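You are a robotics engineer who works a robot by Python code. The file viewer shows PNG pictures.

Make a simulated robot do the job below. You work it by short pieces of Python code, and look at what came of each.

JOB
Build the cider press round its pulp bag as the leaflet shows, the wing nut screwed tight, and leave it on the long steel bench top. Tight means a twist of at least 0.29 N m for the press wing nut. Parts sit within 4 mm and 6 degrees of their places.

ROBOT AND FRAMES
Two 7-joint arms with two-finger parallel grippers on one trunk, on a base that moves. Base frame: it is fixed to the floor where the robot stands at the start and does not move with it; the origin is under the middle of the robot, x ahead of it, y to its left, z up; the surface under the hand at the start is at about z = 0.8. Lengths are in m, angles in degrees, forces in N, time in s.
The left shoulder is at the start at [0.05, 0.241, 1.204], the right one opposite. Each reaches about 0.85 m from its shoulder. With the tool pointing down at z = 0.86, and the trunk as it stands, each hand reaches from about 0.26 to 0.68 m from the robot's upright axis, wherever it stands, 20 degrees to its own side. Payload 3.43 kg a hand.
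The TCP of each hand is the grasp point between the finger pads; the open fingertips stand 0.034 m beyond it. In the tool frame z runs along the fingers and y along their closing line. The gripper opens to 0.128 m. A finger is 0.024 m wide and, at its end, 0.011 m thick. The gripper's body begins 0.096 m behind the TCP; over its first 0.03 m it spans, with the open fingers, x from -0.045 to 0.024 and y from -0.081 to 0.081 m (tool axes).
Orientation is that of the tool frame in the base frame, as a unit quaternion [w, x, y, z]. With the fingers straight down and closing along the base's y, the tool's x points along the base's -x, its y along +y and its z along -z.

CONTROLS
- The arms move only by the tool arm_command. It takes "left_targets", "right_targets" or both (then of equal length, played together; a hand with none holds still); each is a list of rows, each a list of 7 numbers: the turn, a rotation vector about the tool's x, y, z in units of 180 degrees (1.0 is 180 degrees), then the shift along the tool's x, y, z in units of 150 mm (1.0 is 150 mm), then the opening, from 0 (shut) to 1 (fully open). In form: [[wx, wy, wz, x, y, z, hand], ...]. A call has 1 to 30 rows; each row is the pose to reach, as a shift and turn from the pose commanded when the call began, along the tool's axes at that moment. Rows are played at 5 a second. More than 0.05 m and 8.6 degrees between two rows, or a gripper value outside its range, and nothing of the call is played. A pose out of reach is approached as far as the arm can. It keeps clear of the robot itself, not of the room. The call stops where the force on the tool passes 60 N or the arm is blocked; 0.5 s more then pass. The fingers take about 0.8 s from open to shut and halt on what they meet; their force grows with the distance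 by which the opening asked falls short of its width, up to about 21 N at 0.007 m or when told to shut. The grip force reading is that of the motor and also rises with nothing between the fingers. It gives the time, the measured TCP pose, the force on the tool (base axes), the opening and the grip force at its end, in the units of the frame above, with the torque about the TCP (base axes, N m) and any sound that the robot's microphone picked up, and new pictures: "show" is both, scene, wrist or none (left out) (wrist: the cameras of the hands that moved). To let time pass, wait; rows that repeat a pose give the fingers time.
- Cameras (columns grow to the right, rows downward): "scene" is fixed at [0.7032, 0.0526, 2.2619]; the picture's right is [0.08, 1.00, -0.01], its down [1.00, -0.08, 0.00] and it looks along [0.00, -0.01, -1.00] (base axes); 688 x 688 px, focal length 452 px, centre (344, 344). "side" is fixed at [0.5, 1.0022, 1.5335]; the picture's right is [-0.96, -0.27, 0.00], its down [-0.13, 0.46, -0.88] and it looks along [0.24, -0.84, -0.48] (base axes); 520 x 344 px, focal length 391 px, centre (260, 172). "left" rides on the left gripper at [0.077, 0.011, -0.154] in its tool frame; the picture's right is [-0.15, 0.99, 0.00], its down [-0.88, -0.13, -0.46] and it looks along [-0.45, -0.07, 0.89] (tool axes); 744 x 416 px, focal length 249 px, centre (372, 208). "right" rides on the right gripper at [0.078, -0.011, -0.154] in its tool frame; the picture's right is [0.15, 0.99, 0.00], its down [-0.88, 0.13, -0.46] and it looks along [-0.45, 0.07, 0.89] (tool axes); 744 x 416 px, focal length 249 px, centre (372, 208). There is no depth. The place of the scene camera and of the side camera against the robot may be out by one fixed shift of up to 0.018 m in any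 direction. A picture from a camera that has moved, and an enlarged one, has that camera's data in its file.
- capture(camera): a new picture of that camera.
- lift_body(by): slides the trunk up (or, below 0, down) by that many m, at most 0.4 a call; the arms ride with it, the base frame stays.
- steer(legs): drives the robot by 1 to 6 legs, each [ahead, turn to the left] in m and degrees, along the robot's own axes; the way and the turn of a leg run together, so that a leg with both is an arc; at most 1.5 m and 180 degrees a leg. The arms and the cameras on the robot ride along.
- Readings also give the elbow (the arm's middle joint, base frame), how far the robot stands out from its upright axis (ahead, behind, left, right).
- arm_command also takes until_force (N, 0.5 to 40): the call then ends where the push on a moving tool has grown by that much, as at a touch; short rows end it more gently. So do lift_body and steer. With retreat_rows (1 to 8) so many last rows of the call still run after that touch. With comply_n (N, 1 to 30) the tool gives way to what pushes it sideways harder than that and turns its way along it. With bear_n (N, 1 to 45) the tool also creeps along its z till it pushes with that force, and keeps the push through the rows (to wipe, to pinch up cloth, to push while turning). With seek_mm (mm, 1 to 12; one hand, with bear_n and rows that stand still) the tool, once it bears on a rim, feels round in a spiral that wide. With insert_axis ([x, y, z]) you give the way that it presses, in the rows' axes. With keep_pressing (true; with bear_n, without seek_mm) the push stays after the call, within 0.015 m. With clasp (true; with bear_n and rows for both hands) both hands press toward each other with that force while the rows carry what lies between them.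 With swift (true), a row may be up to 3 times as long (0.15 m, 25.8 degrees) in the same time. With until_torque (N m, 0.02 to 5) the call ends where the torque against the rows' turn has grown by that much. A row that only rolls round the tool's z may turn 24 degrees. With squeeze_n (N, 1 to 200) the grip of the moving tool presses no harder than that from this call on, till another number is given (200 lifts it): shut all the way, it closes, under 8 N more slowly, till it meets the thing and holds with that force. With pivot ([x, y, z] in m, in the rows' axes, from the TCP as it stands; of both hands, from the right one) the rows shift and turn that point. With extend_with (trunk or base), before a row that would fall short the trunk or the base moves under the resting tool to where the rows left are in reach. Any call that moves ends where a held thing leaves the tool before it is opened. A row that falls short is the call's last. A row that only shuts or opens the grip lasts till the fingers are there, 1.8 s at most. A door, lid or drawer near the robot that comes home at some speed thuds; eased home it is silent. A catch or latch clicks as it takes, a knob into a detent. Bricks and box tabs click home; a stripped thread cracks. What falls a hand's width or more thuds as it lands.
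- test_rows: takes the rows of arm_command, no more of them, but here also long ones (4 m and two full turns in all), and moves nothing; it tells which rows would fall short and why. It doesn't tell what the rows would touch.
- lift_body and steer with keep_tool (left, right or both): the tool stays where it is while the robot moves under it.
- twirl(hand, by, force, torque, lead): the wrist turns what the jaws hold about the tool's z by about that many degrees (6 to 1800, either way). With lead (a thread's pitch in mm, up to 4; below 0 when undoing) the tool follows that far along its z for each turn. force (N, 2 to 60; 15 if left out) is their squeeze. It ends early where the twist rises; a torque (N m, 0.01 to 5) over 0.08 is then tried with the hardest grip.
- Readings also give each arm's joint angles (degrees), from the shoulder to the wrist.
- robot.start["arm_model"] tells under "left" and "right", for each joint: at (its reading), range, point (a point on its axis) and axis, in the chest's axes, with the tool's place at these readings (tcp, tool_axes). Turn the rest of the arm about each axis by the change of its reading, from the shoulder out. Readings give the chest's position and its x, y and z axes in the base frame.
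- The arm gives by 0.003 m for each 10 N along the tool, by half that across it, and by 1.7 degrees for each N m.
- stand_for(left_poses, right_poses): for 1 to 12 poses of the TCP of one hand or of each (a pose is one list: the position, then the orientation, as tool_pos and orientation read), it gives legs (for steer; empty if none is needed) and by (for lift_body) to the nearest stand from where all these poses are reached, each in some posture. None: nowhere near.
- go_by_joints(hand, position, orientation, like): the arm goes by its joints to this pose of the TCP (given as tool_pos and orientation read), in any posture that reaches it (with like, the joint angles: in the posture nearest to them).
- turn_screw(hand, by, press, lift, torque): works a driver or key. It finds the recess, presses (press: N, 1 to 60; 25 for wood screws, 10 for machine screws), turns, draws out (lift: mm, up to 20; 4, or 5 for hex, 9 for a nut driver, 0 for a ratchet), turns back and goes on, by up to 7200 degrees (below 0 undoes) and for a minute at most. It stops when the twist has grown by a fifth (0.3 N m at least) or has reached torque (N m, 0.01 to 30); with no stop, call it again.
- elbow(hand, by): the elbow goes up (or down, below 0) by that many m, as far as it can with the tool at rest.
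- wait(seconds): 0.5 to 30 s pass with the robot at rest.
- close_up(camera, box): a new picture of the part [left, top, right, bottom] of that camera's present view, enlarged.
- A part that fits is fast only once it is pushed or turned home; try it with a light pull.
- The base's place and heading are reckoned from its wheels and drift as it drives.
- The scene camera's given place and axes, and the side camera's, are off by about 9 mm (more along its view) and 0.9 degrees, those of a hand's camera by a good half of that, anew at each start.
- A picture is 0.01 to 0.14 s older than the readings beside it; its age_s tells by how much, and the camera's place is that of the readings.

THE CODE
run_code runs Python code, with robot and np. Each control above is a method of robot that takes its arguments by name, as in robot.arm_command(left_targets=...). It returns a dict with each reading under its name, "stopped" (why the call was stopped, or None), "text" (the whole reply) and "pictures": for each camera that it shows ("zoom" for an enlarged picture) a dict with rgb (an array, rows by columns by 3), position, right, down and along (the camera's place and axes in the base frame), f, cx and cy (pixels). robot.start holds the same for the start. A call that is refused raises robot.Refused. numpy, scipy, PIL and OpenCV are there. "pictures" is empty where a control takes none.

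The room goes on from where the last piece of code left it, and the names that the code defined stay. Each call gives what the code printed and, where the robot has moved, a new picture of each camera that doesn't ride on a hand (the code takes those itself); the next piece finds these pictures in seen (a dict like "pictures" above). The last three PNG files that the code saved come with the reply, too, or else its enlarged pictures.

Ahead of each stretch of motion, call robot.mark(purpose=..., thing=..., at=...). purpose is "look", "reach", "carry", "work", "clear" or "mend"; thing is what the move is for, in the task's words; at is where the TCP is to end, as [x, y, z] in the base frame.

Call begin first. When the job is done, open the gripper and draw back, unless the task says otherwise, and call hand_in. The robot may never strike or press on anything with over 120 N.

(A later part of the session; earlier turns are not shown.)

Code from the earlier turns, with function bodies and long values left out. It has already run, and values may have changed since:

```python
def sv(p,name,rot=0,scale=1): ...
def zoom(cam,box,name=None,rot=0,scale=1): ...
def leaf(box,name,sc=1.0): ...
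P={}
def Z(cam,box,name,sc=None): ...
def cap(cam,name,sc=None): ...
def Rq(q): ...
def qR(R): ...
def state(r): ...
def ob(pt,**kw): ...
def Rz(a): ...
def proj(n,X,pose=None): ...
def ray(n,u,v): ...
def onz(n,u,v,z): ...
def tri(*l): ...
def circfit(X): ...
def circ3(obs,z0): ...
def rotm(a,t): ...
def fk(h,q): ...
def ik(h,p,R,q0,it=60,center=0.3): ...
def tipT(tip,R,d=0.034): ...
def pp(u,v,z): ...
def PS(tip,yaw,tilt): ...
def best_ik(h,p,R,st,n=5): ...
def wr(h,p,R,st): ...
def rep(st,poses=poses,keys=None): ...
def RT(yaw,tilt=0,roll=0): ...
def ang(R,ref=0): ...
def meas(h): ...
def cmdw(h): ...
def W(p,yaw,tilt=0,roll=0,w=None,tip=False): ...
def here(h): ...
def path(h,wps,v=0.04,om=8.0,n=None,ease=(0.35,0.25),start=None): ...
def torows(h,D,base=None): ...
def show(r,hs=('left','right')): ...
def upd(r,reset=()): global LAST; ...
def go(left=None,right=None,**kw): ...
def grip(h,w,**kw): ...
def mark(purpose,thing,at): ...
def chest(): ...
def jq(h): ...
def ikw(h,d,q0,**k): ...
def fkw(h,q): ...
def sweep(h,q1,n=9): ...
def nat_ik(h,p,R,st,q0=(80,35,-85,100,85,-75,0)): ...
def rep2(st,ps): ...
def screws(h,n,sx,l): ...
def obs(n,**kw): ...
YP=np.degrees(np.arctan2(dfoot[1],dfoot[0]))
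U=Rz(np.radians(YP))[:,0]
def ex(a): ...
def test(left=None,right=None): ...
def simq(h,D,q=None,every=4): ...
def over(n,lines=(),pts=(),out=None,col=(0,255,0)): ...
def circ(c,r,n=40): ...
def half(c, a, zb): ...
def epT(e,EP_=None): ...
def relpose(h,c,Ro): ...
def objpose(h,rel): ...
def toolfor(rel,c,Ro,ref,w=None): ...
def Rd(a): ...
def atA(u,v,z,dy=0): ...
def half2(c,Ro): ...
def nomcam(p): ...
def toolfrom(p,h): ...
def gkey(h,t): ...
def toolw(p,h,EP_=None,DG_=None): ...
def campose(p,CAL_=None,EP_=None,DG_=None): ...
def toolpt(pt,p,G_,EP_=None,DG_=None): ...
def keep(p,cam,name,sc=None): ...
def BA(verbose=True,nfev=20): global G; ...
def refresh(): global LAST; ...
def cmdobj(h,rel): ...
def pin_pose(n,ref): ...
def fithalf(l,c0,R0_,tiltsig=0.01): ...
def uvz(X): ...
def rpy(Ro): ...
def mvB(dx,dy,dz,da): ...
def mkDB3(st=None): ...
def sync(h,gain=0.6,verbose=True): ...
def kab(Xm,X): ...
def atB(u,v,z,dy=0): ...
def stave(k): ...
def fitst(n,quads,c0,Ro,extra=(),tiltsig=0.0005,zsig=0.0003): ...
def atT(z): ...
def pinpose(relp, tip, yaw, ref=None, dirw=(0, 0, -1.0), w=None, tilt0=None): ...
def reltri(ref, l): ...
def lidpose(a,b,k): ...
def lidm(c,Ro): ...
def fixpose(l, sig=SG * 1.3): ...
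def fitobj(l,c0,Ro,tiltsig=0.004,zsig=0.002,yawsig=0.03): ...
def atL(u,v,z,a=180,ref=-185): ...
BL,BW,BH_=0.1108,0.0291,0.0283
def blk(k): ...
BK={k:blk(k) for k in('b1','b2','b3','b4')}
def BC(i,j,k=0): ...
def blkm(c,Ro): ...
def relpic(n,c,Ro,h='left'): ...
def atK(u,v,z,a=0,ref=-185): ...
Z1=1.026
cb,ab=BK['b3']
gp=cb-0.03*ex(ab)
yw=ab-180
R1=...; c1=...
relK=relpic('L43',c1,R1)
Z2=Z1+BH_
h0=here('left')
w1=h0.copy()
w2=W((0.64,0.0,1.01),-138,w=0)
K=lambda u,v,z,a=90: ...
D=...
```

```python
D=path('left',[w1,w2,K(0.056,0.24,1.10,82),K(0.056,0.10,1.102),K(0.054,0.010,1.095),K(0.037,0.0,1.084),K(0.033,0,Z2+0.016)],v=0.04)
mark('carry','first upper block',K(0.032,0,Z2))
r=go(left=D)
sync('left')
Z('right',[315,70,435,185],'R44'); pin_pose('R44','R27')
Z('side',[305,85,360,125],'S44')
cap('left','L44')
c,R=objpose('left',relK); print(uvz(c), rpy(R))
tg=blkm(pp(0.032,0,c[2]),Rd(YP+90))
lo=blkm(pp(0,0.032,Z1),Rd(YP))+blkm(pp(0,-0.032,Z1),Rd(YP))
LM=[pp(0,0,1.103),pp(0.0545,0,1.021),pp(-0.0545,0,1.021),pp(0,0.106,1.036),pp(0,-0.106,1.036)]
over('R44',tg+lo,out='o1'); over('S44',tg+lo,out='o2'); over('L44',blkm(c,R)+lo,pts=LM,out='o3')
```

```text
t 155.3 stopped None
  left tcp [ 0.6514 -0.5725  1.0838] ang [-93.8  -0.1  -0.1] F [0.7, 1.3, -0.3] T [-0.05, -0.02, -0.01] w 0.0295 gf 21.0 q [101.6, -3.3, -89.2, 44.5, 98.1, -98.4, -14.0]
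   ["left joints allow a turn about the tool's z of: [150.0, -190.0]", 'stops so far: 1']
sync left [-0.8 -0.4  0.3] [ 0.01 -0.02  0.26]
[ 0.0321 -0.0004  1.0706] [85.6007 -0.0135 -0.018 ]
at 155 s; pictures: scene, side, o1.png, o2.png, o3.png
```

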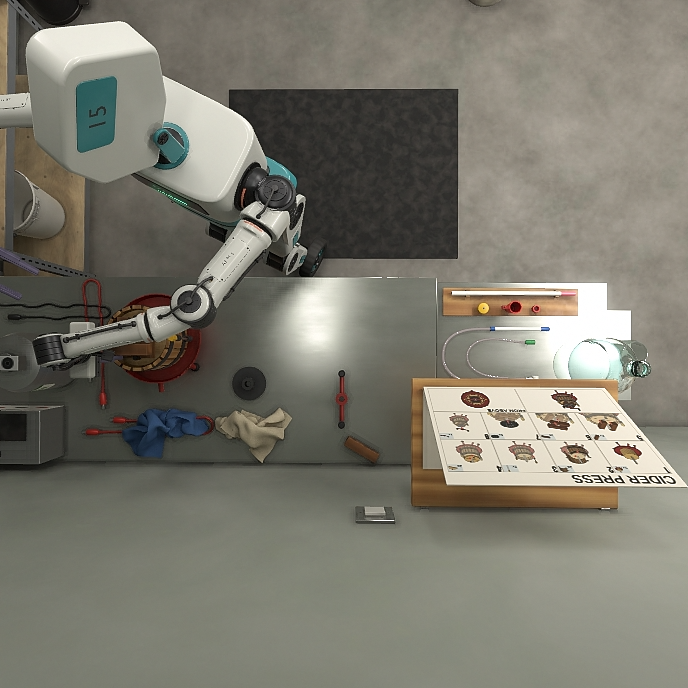

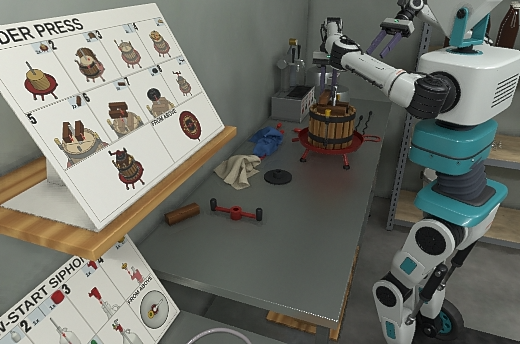

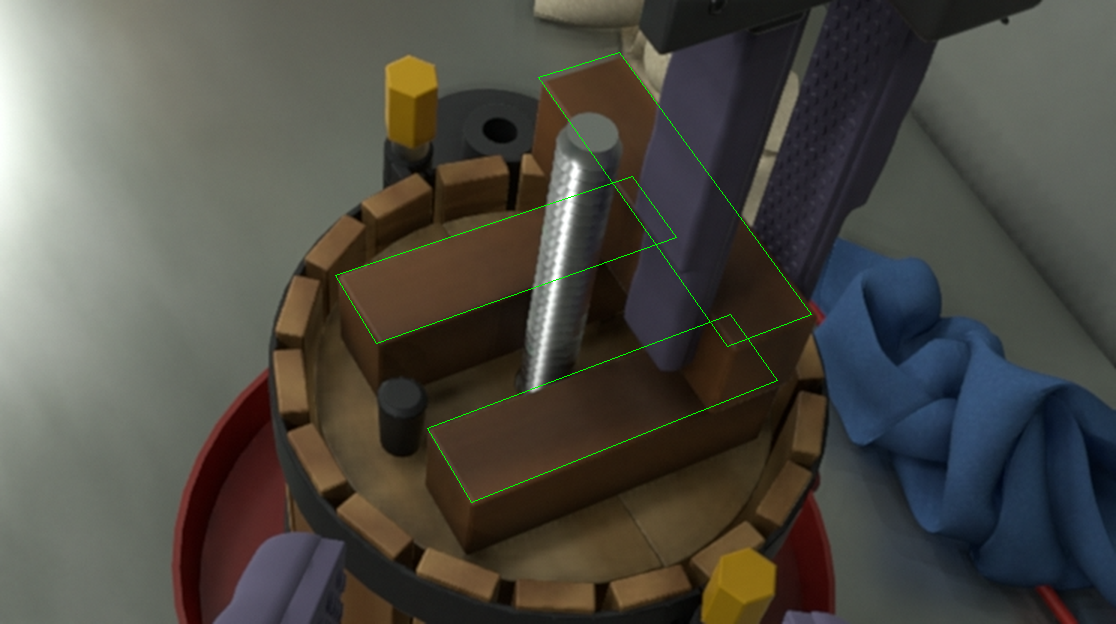

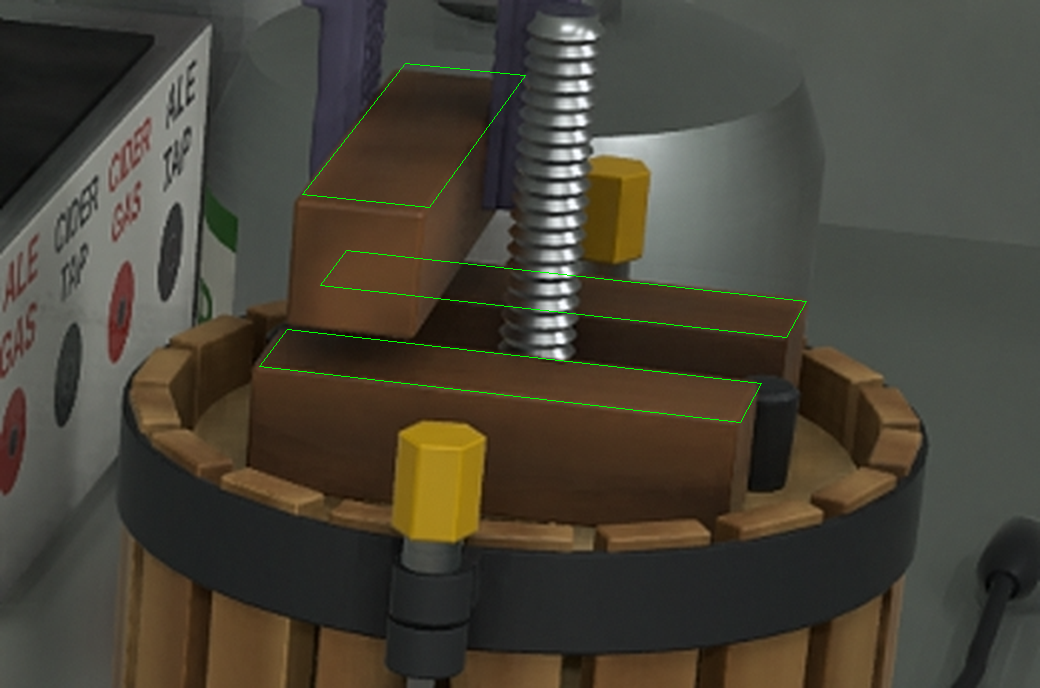

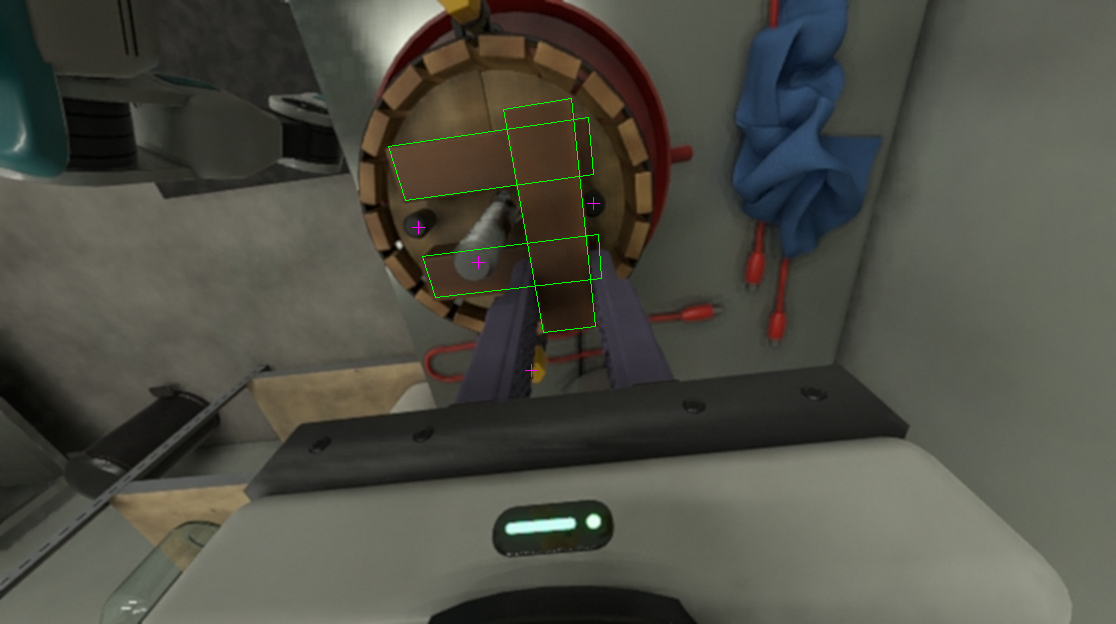

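```python
D=path('left',[K(0.0318,0.0,Z2+0.008),K(0.0318,0.0,Z2-0.004)],v=0.007)
r=go(left=D,until_force=2.5)
refresh(); c,R=objpose('left',relK); print(uvz(c), rpy(R))
Z('right',[315,70,435,185],'R45'); pin_pose('R45','R27')
Z('side',[305,85,360,125],'S45')
tg=blkm(pp(0.032,0,Z2),Rd(YP+90))
over('R45',tg,out='o1'); over('S45',tg,out='o2')
cb,ab=BK['b4']; Z('scene',[335,425,390,475],'s1'); over('s1',blkm(cb,Rd(ab)))
```

```text
t 156.9 stopped stopped in row 5 (left hand): the force on the tool changed by as much as was asked; the commanded pose now lies on the row's line, as far along as the tool got
  left tcp [ 0.6521 -0.5725  1.07  ] ang [-94.   -0.1  -0.1] F [0.1, -0.5, 0.2] T [-0.03, 0.01, -0.01] w 0.0295 gf 21.2 q [100.2, -2.6, -89.2, 46.0, 97.2, -97.4, -13.4]
   ["left joints allow a turn about the tool's z of: [150.0, -190.0]", 'stops so far: 1', "stopped in row 5 (left hand): the force on the tool changed by as much as was asked; the commanded pose now lies on the row's line, as far along as the tool got"]
[0.0346 0.0021 1.057 ] [85.6322 -0.2266 -0.0499]
at 157 s; pictures: scene, side, o1.png, o2.png, s1.png
```

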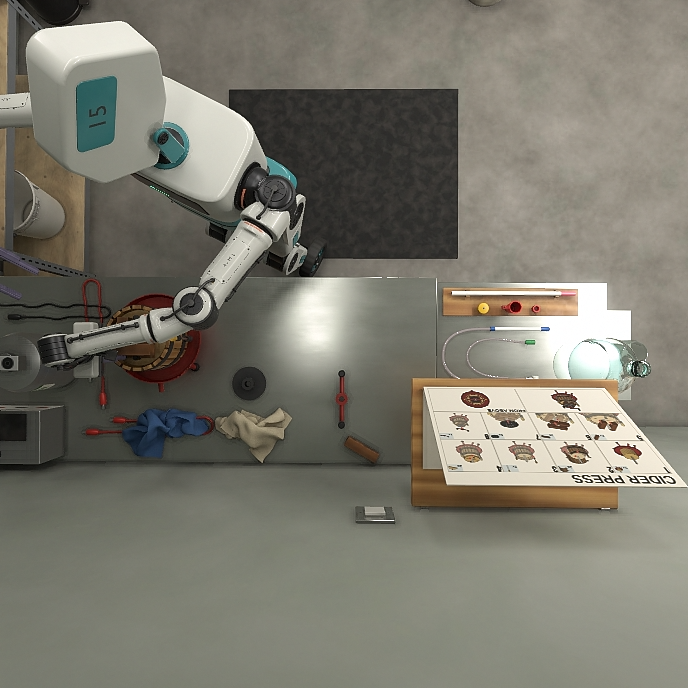

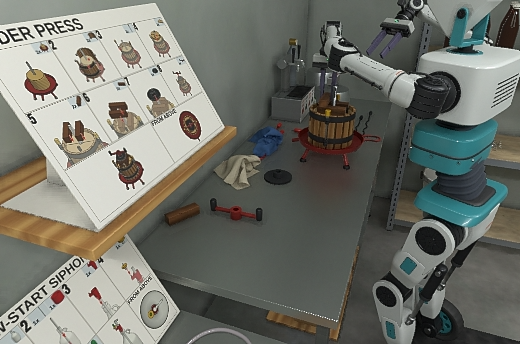

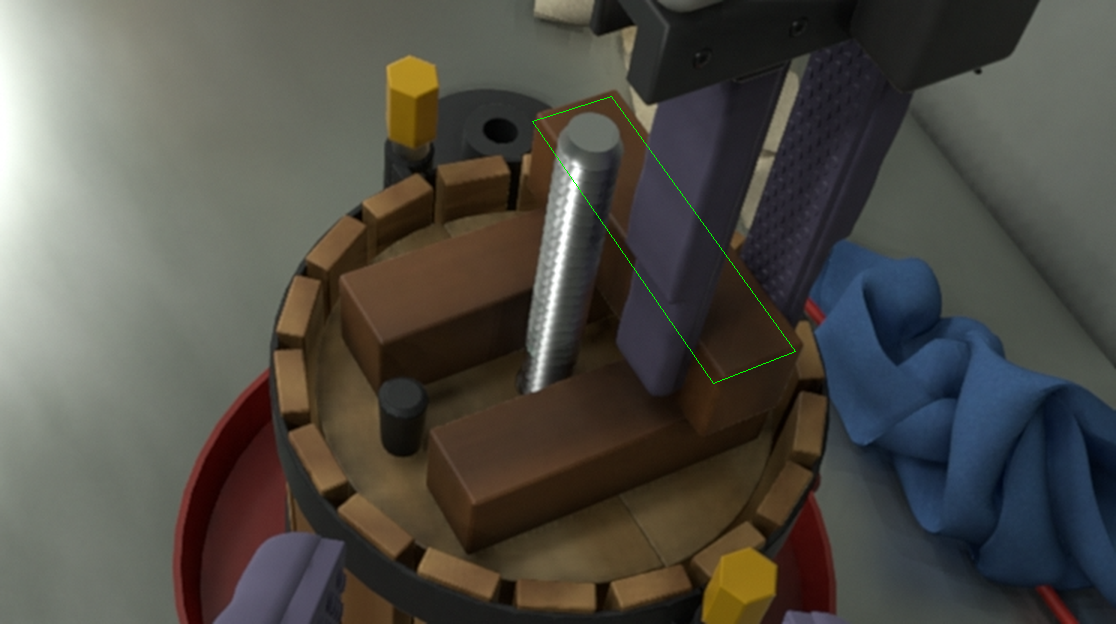

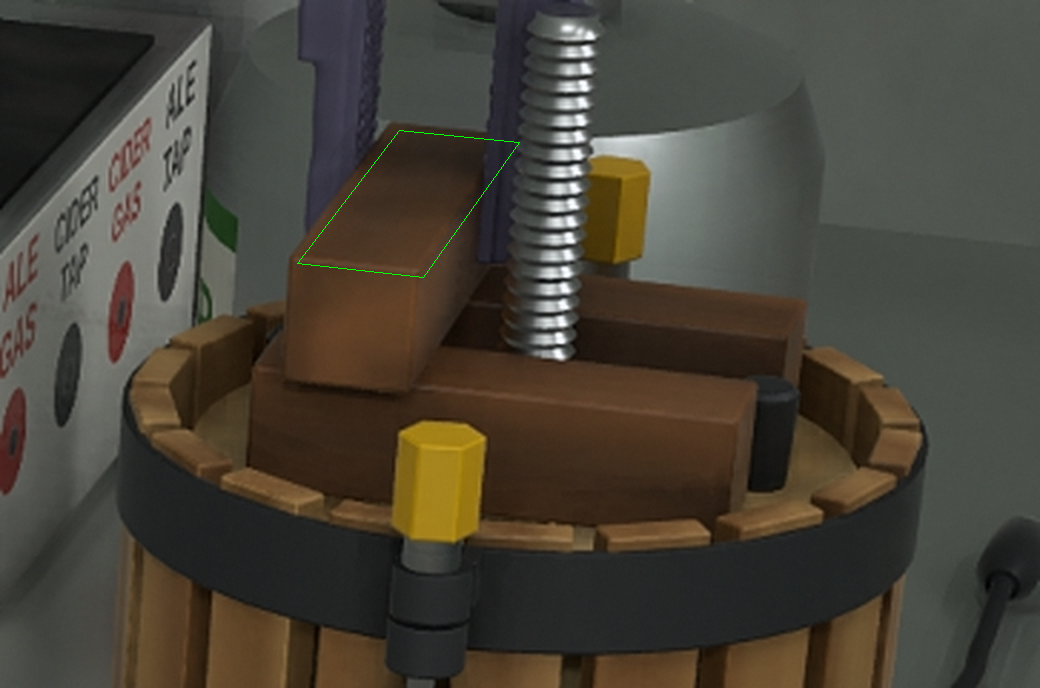

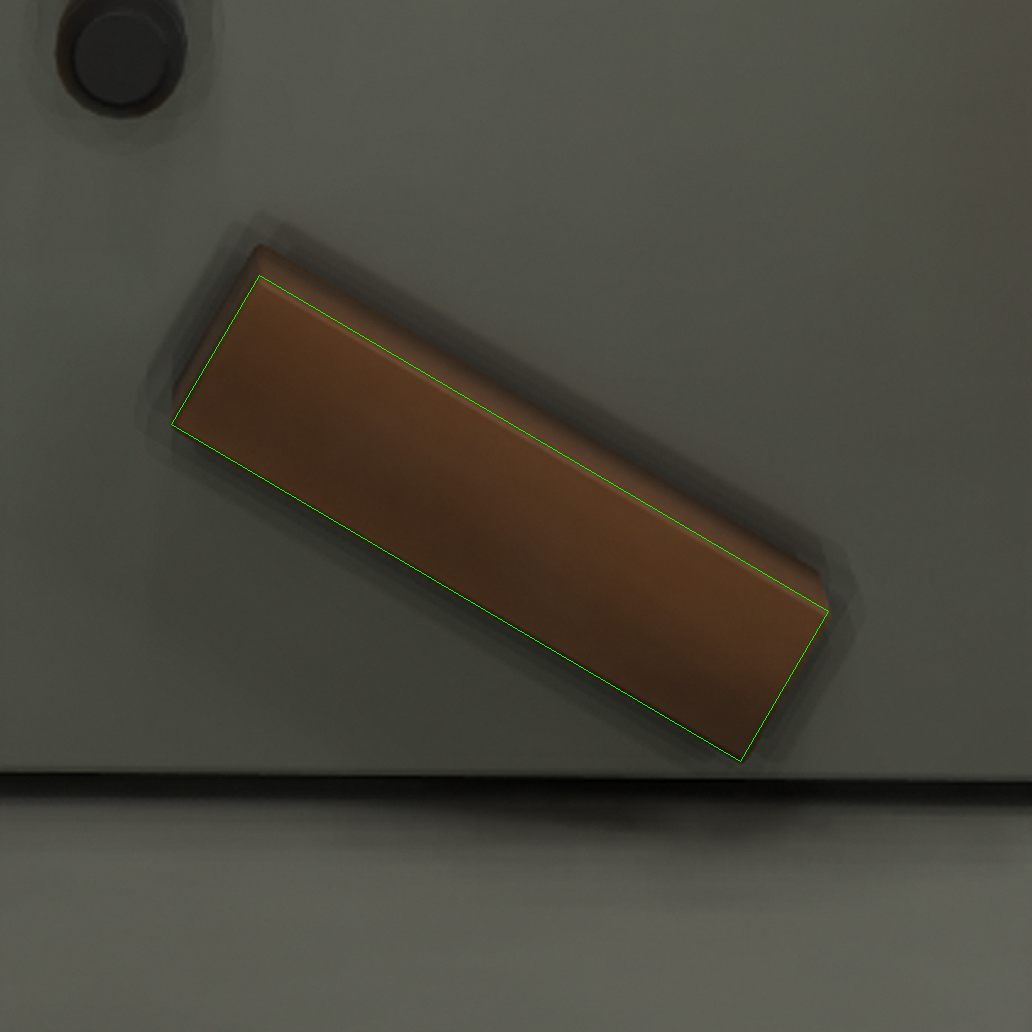

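```python
Z('left',[240,30,480,240],'L45')
t,R,_=toolw(P['L45'],'left'); c=t+R@relK[0]; Rb=R@relK[1]; print(uvz(c))
over('L45',blkm(c,Rb)+lo,pts=LM,out='o3'); P['L45']['rgb'].shape
```

```text
[0.0346 0.0021 1.057 ]
at 157 s; pictures: L45.png, o3.png
```

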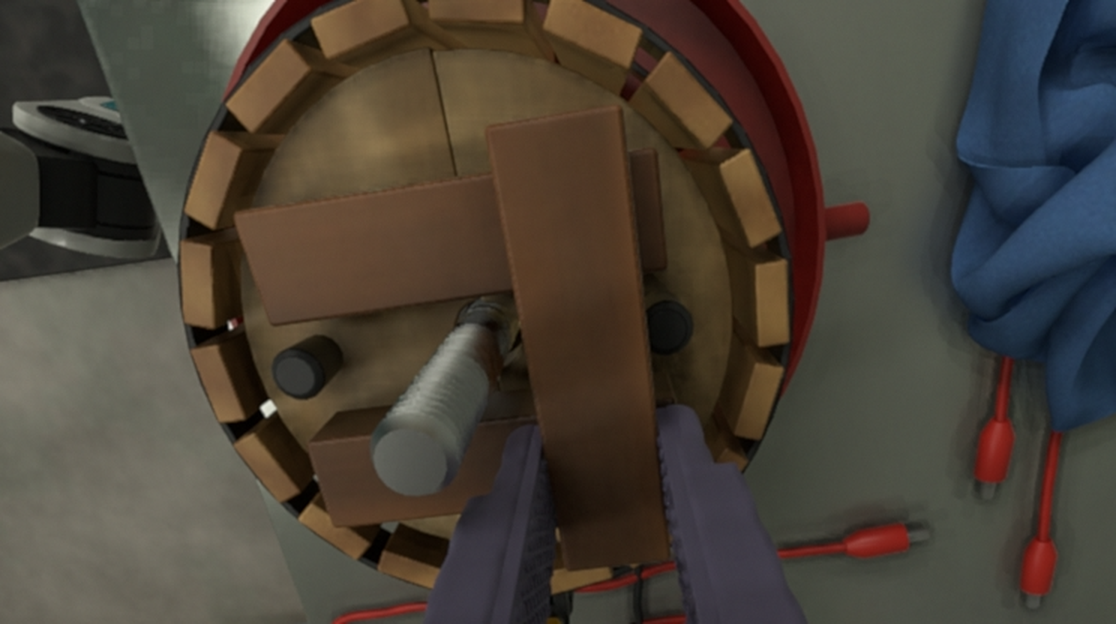

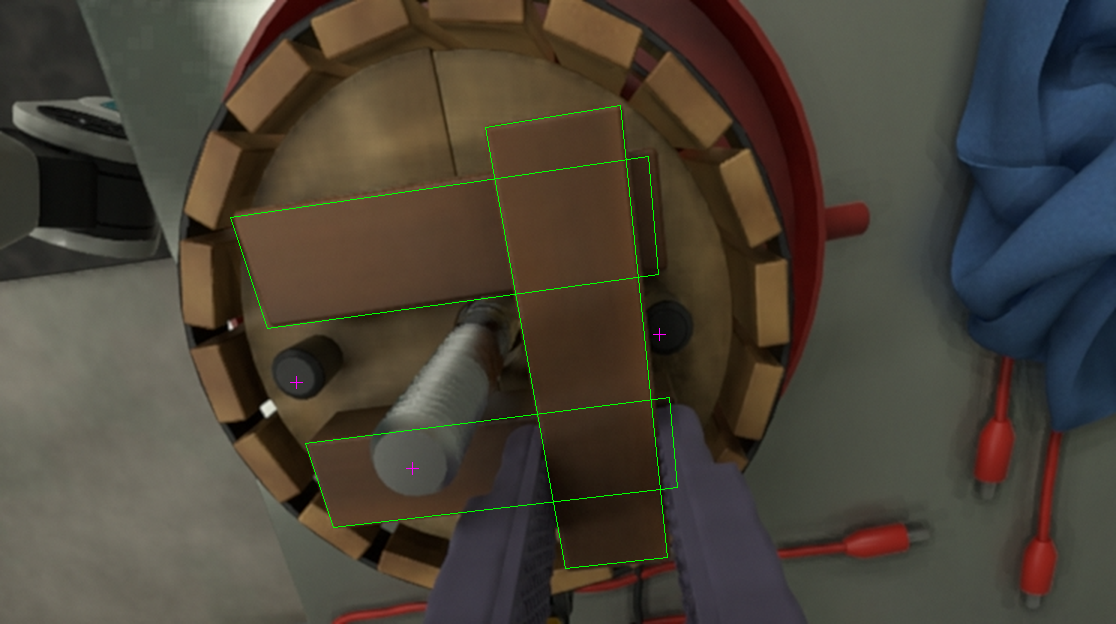

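```python
cb,ab=BK['b4']; gp=cb-0.028*ex(ab)
h0=here('left'); print(h0, uvz(h0[:3]))
s0=h0.copy(); s0[6]=0.039/0.128
w1=s0.copy(); w1[2]+=0.075
w2=W(pp(0.05,0.10,1.15),-80,6,w=0.05)
w3=W((0.80,-0.25,1.06),-15,25,w=0.06)
tipb=np.array([gp[0],gp[1],0.8145])
w4=W(tipb+np.array([-0.045,-0.07,0.12]),45,43,w=0.06,tip=True)
w5=W(tipb+np.array([-0.006,-0.009,0.045]),ab,45,w=0.06,tip=True)
w6=W(tipb,ab,45,w=0.05,tip=True)
D=path('left',[w1,w2,w3,w4,w5,w6],v=0.045,start=s0)
print(len(D)); simq('left',D,every=2); test(left=D)
for d in D:
    R=RT(*d[3:6]); print(np.round(d[:3]+0.034*R[:,2],3),'cam',np.round(d[:3]+R@[0.077,0.011,-0.154],3),'wr',np.round(d[:3]-0.236*R[:,2],3),np.round(d[3:5]))
```

```text
[  0.6521  -0.5725   1.07   -93.9826  -0.0767  -0.0973   0.    ] [ 0.0353 -0.0299  1.07  ]
27
0 [ 0.652 -0.573  1.086] [102  -3 -90  44  99 -98 -14] 0.0 [ 0.58 -0.28  1.28]
2 [ 0.655 -0.557  1.147] [ 109   -2  -90   43  104 -102  -15] 0.0 [ 0.58 -0.27  1.31]
4 [ 0.671 -0.47   1.15 ] [112  21 -93  73 108 -96   1] 0.0 [ 0.62 -0.16  1.32]
6 [ 0.696 -0.398  1.144] [113  38 -93  89 106 -92  14] 0.0 [ 0.63 -0.07  1.31]
8 [ 0.724 -0.352  1.125] [111  48 -93  98 100 -89  27] 0.0 [ 0.63 -0.02  1.29]
10 [ 0.752 -0.314  1.1  ] [108  56 -92 104  91 -86  40] 0.0 [0.62 0.02 1.27]
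12 [ 0.781 -0.276  1.075] [103  62 -91 107  81 -85  53] 0.0 [0.62 0.05 1.25]
14 [ 0.812 -0.232  1.051] [ 97  66 -90 109  71 -84  65] 0.0 [0.61 0.07 1.23]
16 [ 0.844 -0.186  1.033] [ 92  69 -88 107  61 -85  76] 0.0 [0.6  0.08 1.22]
18 [ 0.877 -0.14   1.013] [ 87  68 -88 102  53 -87  87] 0.0 [0.6  0.07 1.21]
20 [ 0.914 -0.088  0.985] [ 81  65 -87  90  46 -88  95] 0.0 [0.61 0.06 1.19]
22 [ 0.957 -0.028  0.939] [ 74  59 -84  70  41 -84  99] 0.0 [0.62 0.03 1.16]
24 [0.985 0.01  0.873] [ 66  50 -80  47  37 -74  97] 0.0 [ 0.63 -0.01  1.13]
26 [0.989 0.016 0.839] [ 61  45 -75  38  34 -69  96] 0.0 [ 0.63 -0.03  1.11]
every row is in reach
[ 0.652 -0.572  1.052] cam [ 0.669 -0.497  1.24 ] wr [ 0.652 -0.573  1.322] [-94.  -0.]
[ 0.652 -0.572  1.083] cam [ 0.669 -0.497  1.271] wr [ 0.652 -0.573  1.353] [-94.  -0.]
[ 0.654 -0.558  1.113] cam [ 0.669 -0.479  1.3  ] wr [ 0.655 -0.555  1.383] [-93.   1.]
[ 0.662 -0.515  1.115] cam [ 0.671 -0.43   1.3  ] wr [ 0.662 -0.503  1.385] [-88.   2.]
[ 0.671 -0.473  1.116] cam [ 0.672 -0.381  1.297] wr [ 0.669 -0.452  1.385] [-84.   5.]
[ 0.683 -0.433  1.116] cam [ 0.672 -0.334  1.293] wr [ 0.676 -0.401  1.384] [-77.   7.]
[ 0.698 -0.403  1.111] cam [ 0.671 -0.299  1.283] wr [ 0.682 -0.361  1.377] [-70.  10.]
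[ 0.713 -0.379  1.102] cam [ 0.669 -0.273  1.271] wr [ 0.687 -0.33   1.367] [-62.  12.]
[ 0.728 -0.358  1.092] cam [ 0.667 -0.254  1.256] wr [ 0.69  -0.305  1.354] [-55.  14.]
[ 0.744 -0.339  1.08 ] cam [ 0.666 -0.24   1.24 ] wr [ 0.693 -0.285  1.34 ] [-47.  16.]
[ 0.76  -0.321  1.068] cam [ 0.665 -0.229  1.223] wr [ 0.695 -0.267  1.325] [-39.  18.]
[ 0.776 -0.302  1.056] cam [ 0.665 -0.22   1.205] wr [ 0.697 -0.253  1.309] [-32.  20.]
[ 0.793 -0.282  1.043] cam [ 0.667 -0.213  1.188] wr [ 0.699 -0.24   1.293] [-24.  22.]
[ 0.81  -0.259  1.031] cam [ 0.671 -0.206  1.171] wr [ 0.703 -0.227  1.277] [-17.  25.]
[ 0.828 -0.234  1.021] cam [ 0.678 -0.199  1.154] wr [ 0.707 -0.215  1.262] [-9. 27.]
[ 0.845 -0.209  1.012] cam [ 0.686 -0.194  1.139] wr [ 0.713 -0.206  1.248] [-2. 29.]
[ 0.862 -0.184  1.004] cam [ 0.698 -0.19   1.124] wr [ 0.721 -0.199  1.234] [ 6. 32.]
[ 0.879 -0.159  0.995] cam [ 0.712 -0.187  1.108] wr [ 0.732 -0.194  1.219] [13. 34.]
[ 0.896 -0.132  0.985] cam [ 0.73  -0.184  1.091] wr [ 0.747 -0.19   1.203] [21. 36.]
[ 0.914 -0.105  0.974] cam [ 0.752 -0.18   1.073] wr [ 0.766 -0.185  1.185] [29. 39.]
[ 0.932 -0.075  0.96 ] cam [ 0.78  -0.173  1.052] wr [ 0.79  -0.179  1.164] [36. 41.]
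[ 0.953 -0.042  0.94 ] cam [ 0.812 -0.16   1.026] wr [ 0.82  -0.168  1.138] [44. 43.]
[ 0.973 -0.01   0.914] cam [ 0.844 -0.145  0.996] wr [ 0.851 -0.153  1.109] [50. 44.]
[0.989 0.016 0.882] cam [ 0.87  -0.129  0.962] wr [ 0.877 -0.138  1.074] [54. 45.]
[0.999 0.03  0.849] cam [ 0.882 -0.118  0.928] wr [ 0.889 -0.127  1.04 ] [55. 45.]
[1.002 0.035 0.825] cam [ 0.886 -0.113  0.904] wr [ 0.893 -0.122  1.016] [55. 45.]
[1.003 0.036 0.814] cam [ 0.886 -0.112  0.893] wr [ 0.893 -0.121  1.005] [55. 45.]
at 157 s; pictures: scene, side
```

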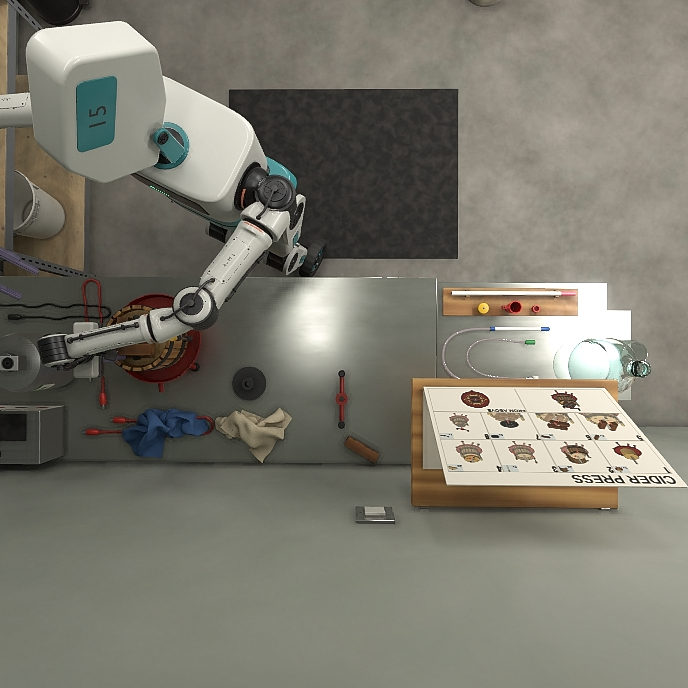

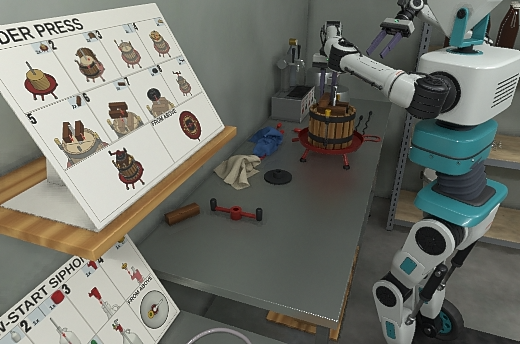

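```python
gp=cb-0.024*ex(ab); tipb=np.array([gp[0],gp[1],0.8145]); TL=39
a=here('left'); a[:3]-=0.0015*U; a[2]-=0.0005
b=a.copy(); b[6]=0.039/0.128
mark('clear','first upper block',a[:3]+[0,0,0.08])
r=go(left=[a,b])
w1=here('left'); w1[2]+=0.078; w1[:3]+=0.004*U
w2=W(pp(0.055,0.10,1.15),-80,5,w=0.05)
w3=W((0.80,-0.25,1.06),-15,22,w=0.06)
w4=W(tipb+np.array([-0.045,-0.07,0.125]),45,38,w=0.06,tip=True)
w5=W(tipb+np.array([-0.004,-0.006,0.042]),ab,TL,w=0.06,tip=True)
w6=W(tipb,ab,TL,w=0.048,tip=True)
D=path('left',[w1,w2,w3,w4,w5],v=0.045)
t_=robot.test_rows(left_targets=torows('left',np.r_[D,[w6]]))['text']; print(len(D),t_)
if 'every row' in t_:
    mark('reach','second upper block',w6)
    r=go(left=D); sync('left')
    Z('right',[315,70,435,185],'R46'); pin_pose('R46','R27'); over('R46',tg,out='o2')
    Z('scene',[95,295,185,385],'s46'); over('s46',tg+lo,out='o3')
    cap('left','L46'); over('L46',blkm(cb,Rd(ab)),out='o1')
    over('R46',tg,out='o2'); over('s46',tg+lo,out='o3')
```

```text
t 157.8 stopped None
  left tcp [ 0.6509 -0.5732  1.0707] ang [-94.   -0.1  -0.1] F [0.0, 0.3, 0.2] T [0.01, 0.02, 0.03] w 0.0392 gf 0.0 q [100.2, -2.4, -89.2, 46.6, 97.2, -97.4, -13.0]
   ["left joints allow a turn about the tool's z of: [150.0, -190.0]", 'stops so far: 1']
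26 every row is in reach
t 163.5 stopped None
  left tcp [0.9881 0.0138 0.8819] ang [54.7 38.9  0.1] F [-0.3, -0.5, 0.1] T [-0.03, -0.02, 0.0] w 0.0592 gf 0.2 q [77.1, 50.7, -99.0, 44.3, 56.5, -68.6, 94.0]
   ["left joints allow a turn about the tool's z of: [270.0, -80.0]", 'stops so far: 1']
sync left [-1.7 -2.3  0.2] [ 0.    0.14 -0.3 ]
at 164 s; pictures: scene, side, o1.png, o2.png, o3.png
```

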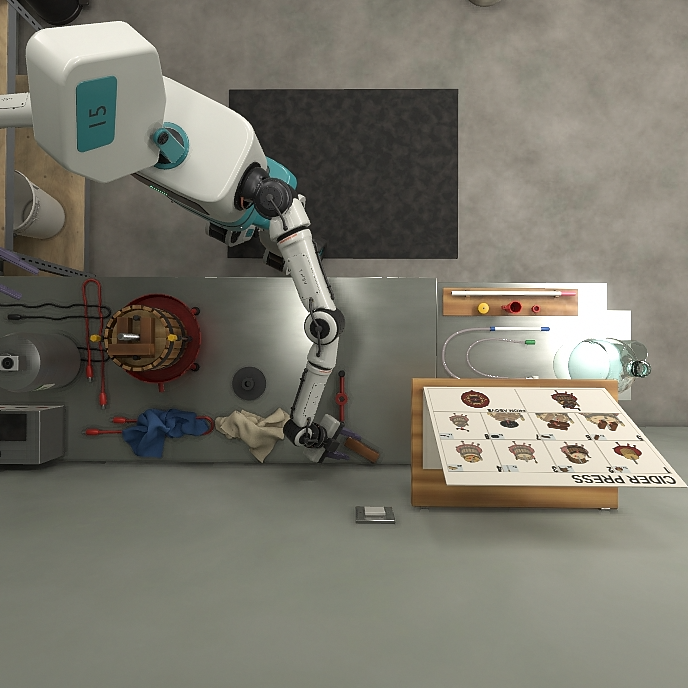

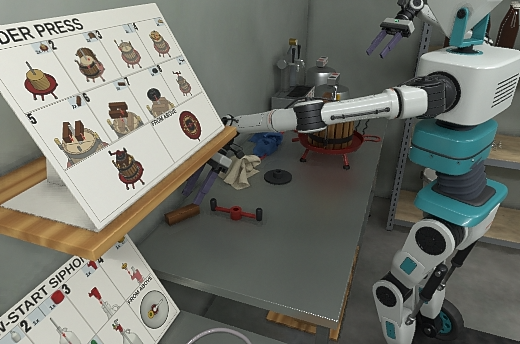

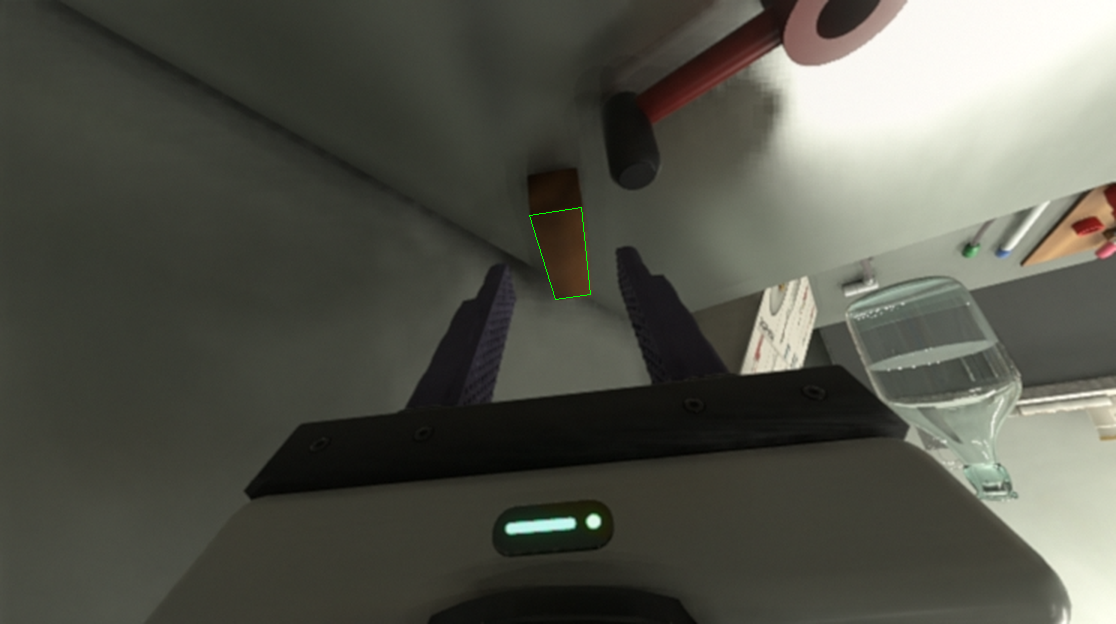

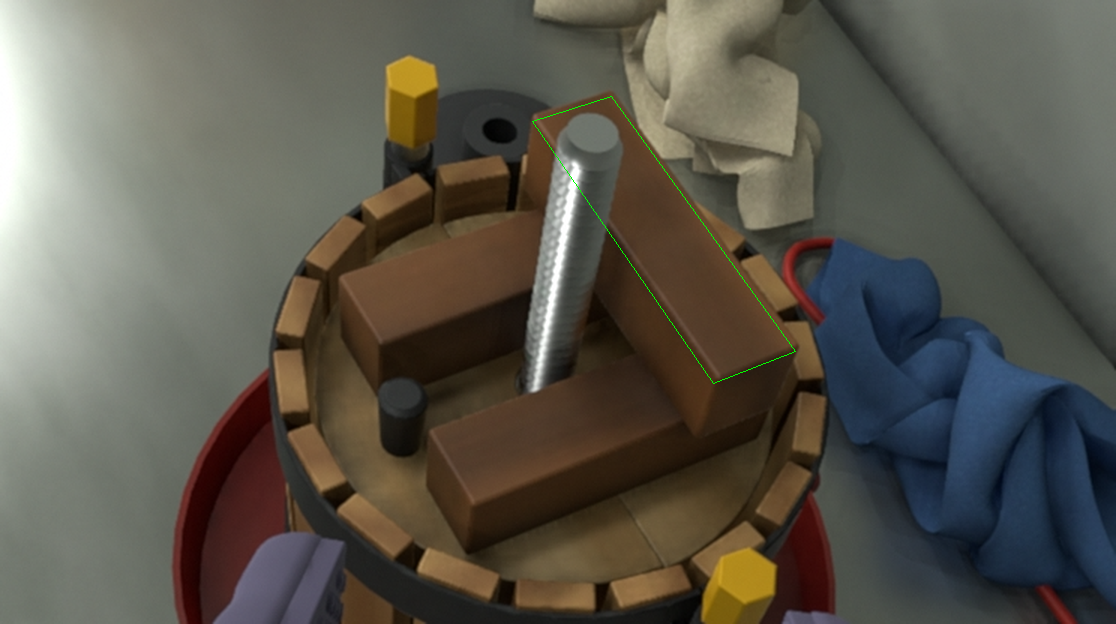

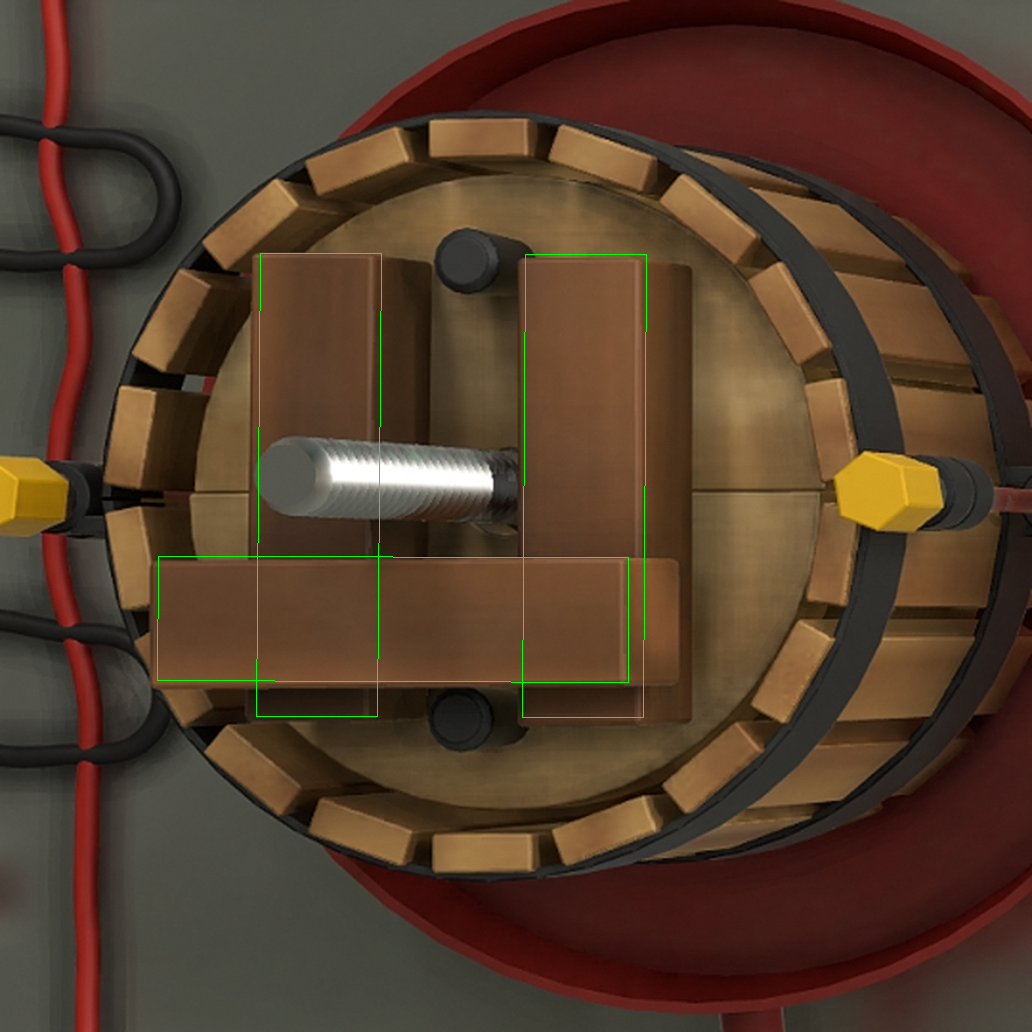

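```python
D=path('left',[W(tipb+[0,0,0.0005],ab,TL,w=0.046,tip=True)],v=0.018)
r=go(left=D)
if not r['stopped']: r=grip('left',0)
refresh(); Z('left',[300,80,440,240],'L47'); over('L47',blkm(cb,Rd(ab)),out='o1')
Z('side',[150,170,240,230],'S47'); Z('scene',[325,415,395,485],'s47')
```

```text
t 165.5 stopped None
  left tcp [0.9942 0.0215 0.839 ] ang [55.2 38.9  0.1] F [-1.1, 0.2, 0.0] T [0.01, 0.01, 0.02] w 0.0462 gf 0.0 q [71.1, 44.6, -97.1, 31.4, 58.1, -62.0, 90.8]
   ["left joints allow a turn about the tool's z of: [260.0, -80.0]", 'stops so far: 1']
t 166.3 stopped None
  left tcp [0.9943 0.0215 0.8389] ang [55.  38.9  0.2] F [-0.5, -0.7, 0.5] T [-0.01, -0.02, 0.01] w 0.029 gf 20.6 q [71.1, 44.6, -97.1, 31.4, 58.1, -62.0, 90.9]
   ["left joints allow a turn about the tool's z of: [260.0, -80.0]", 'stops so far: 1']
at 166 s; pictures: scene, side, o1.png, S47.png, s47.png
```

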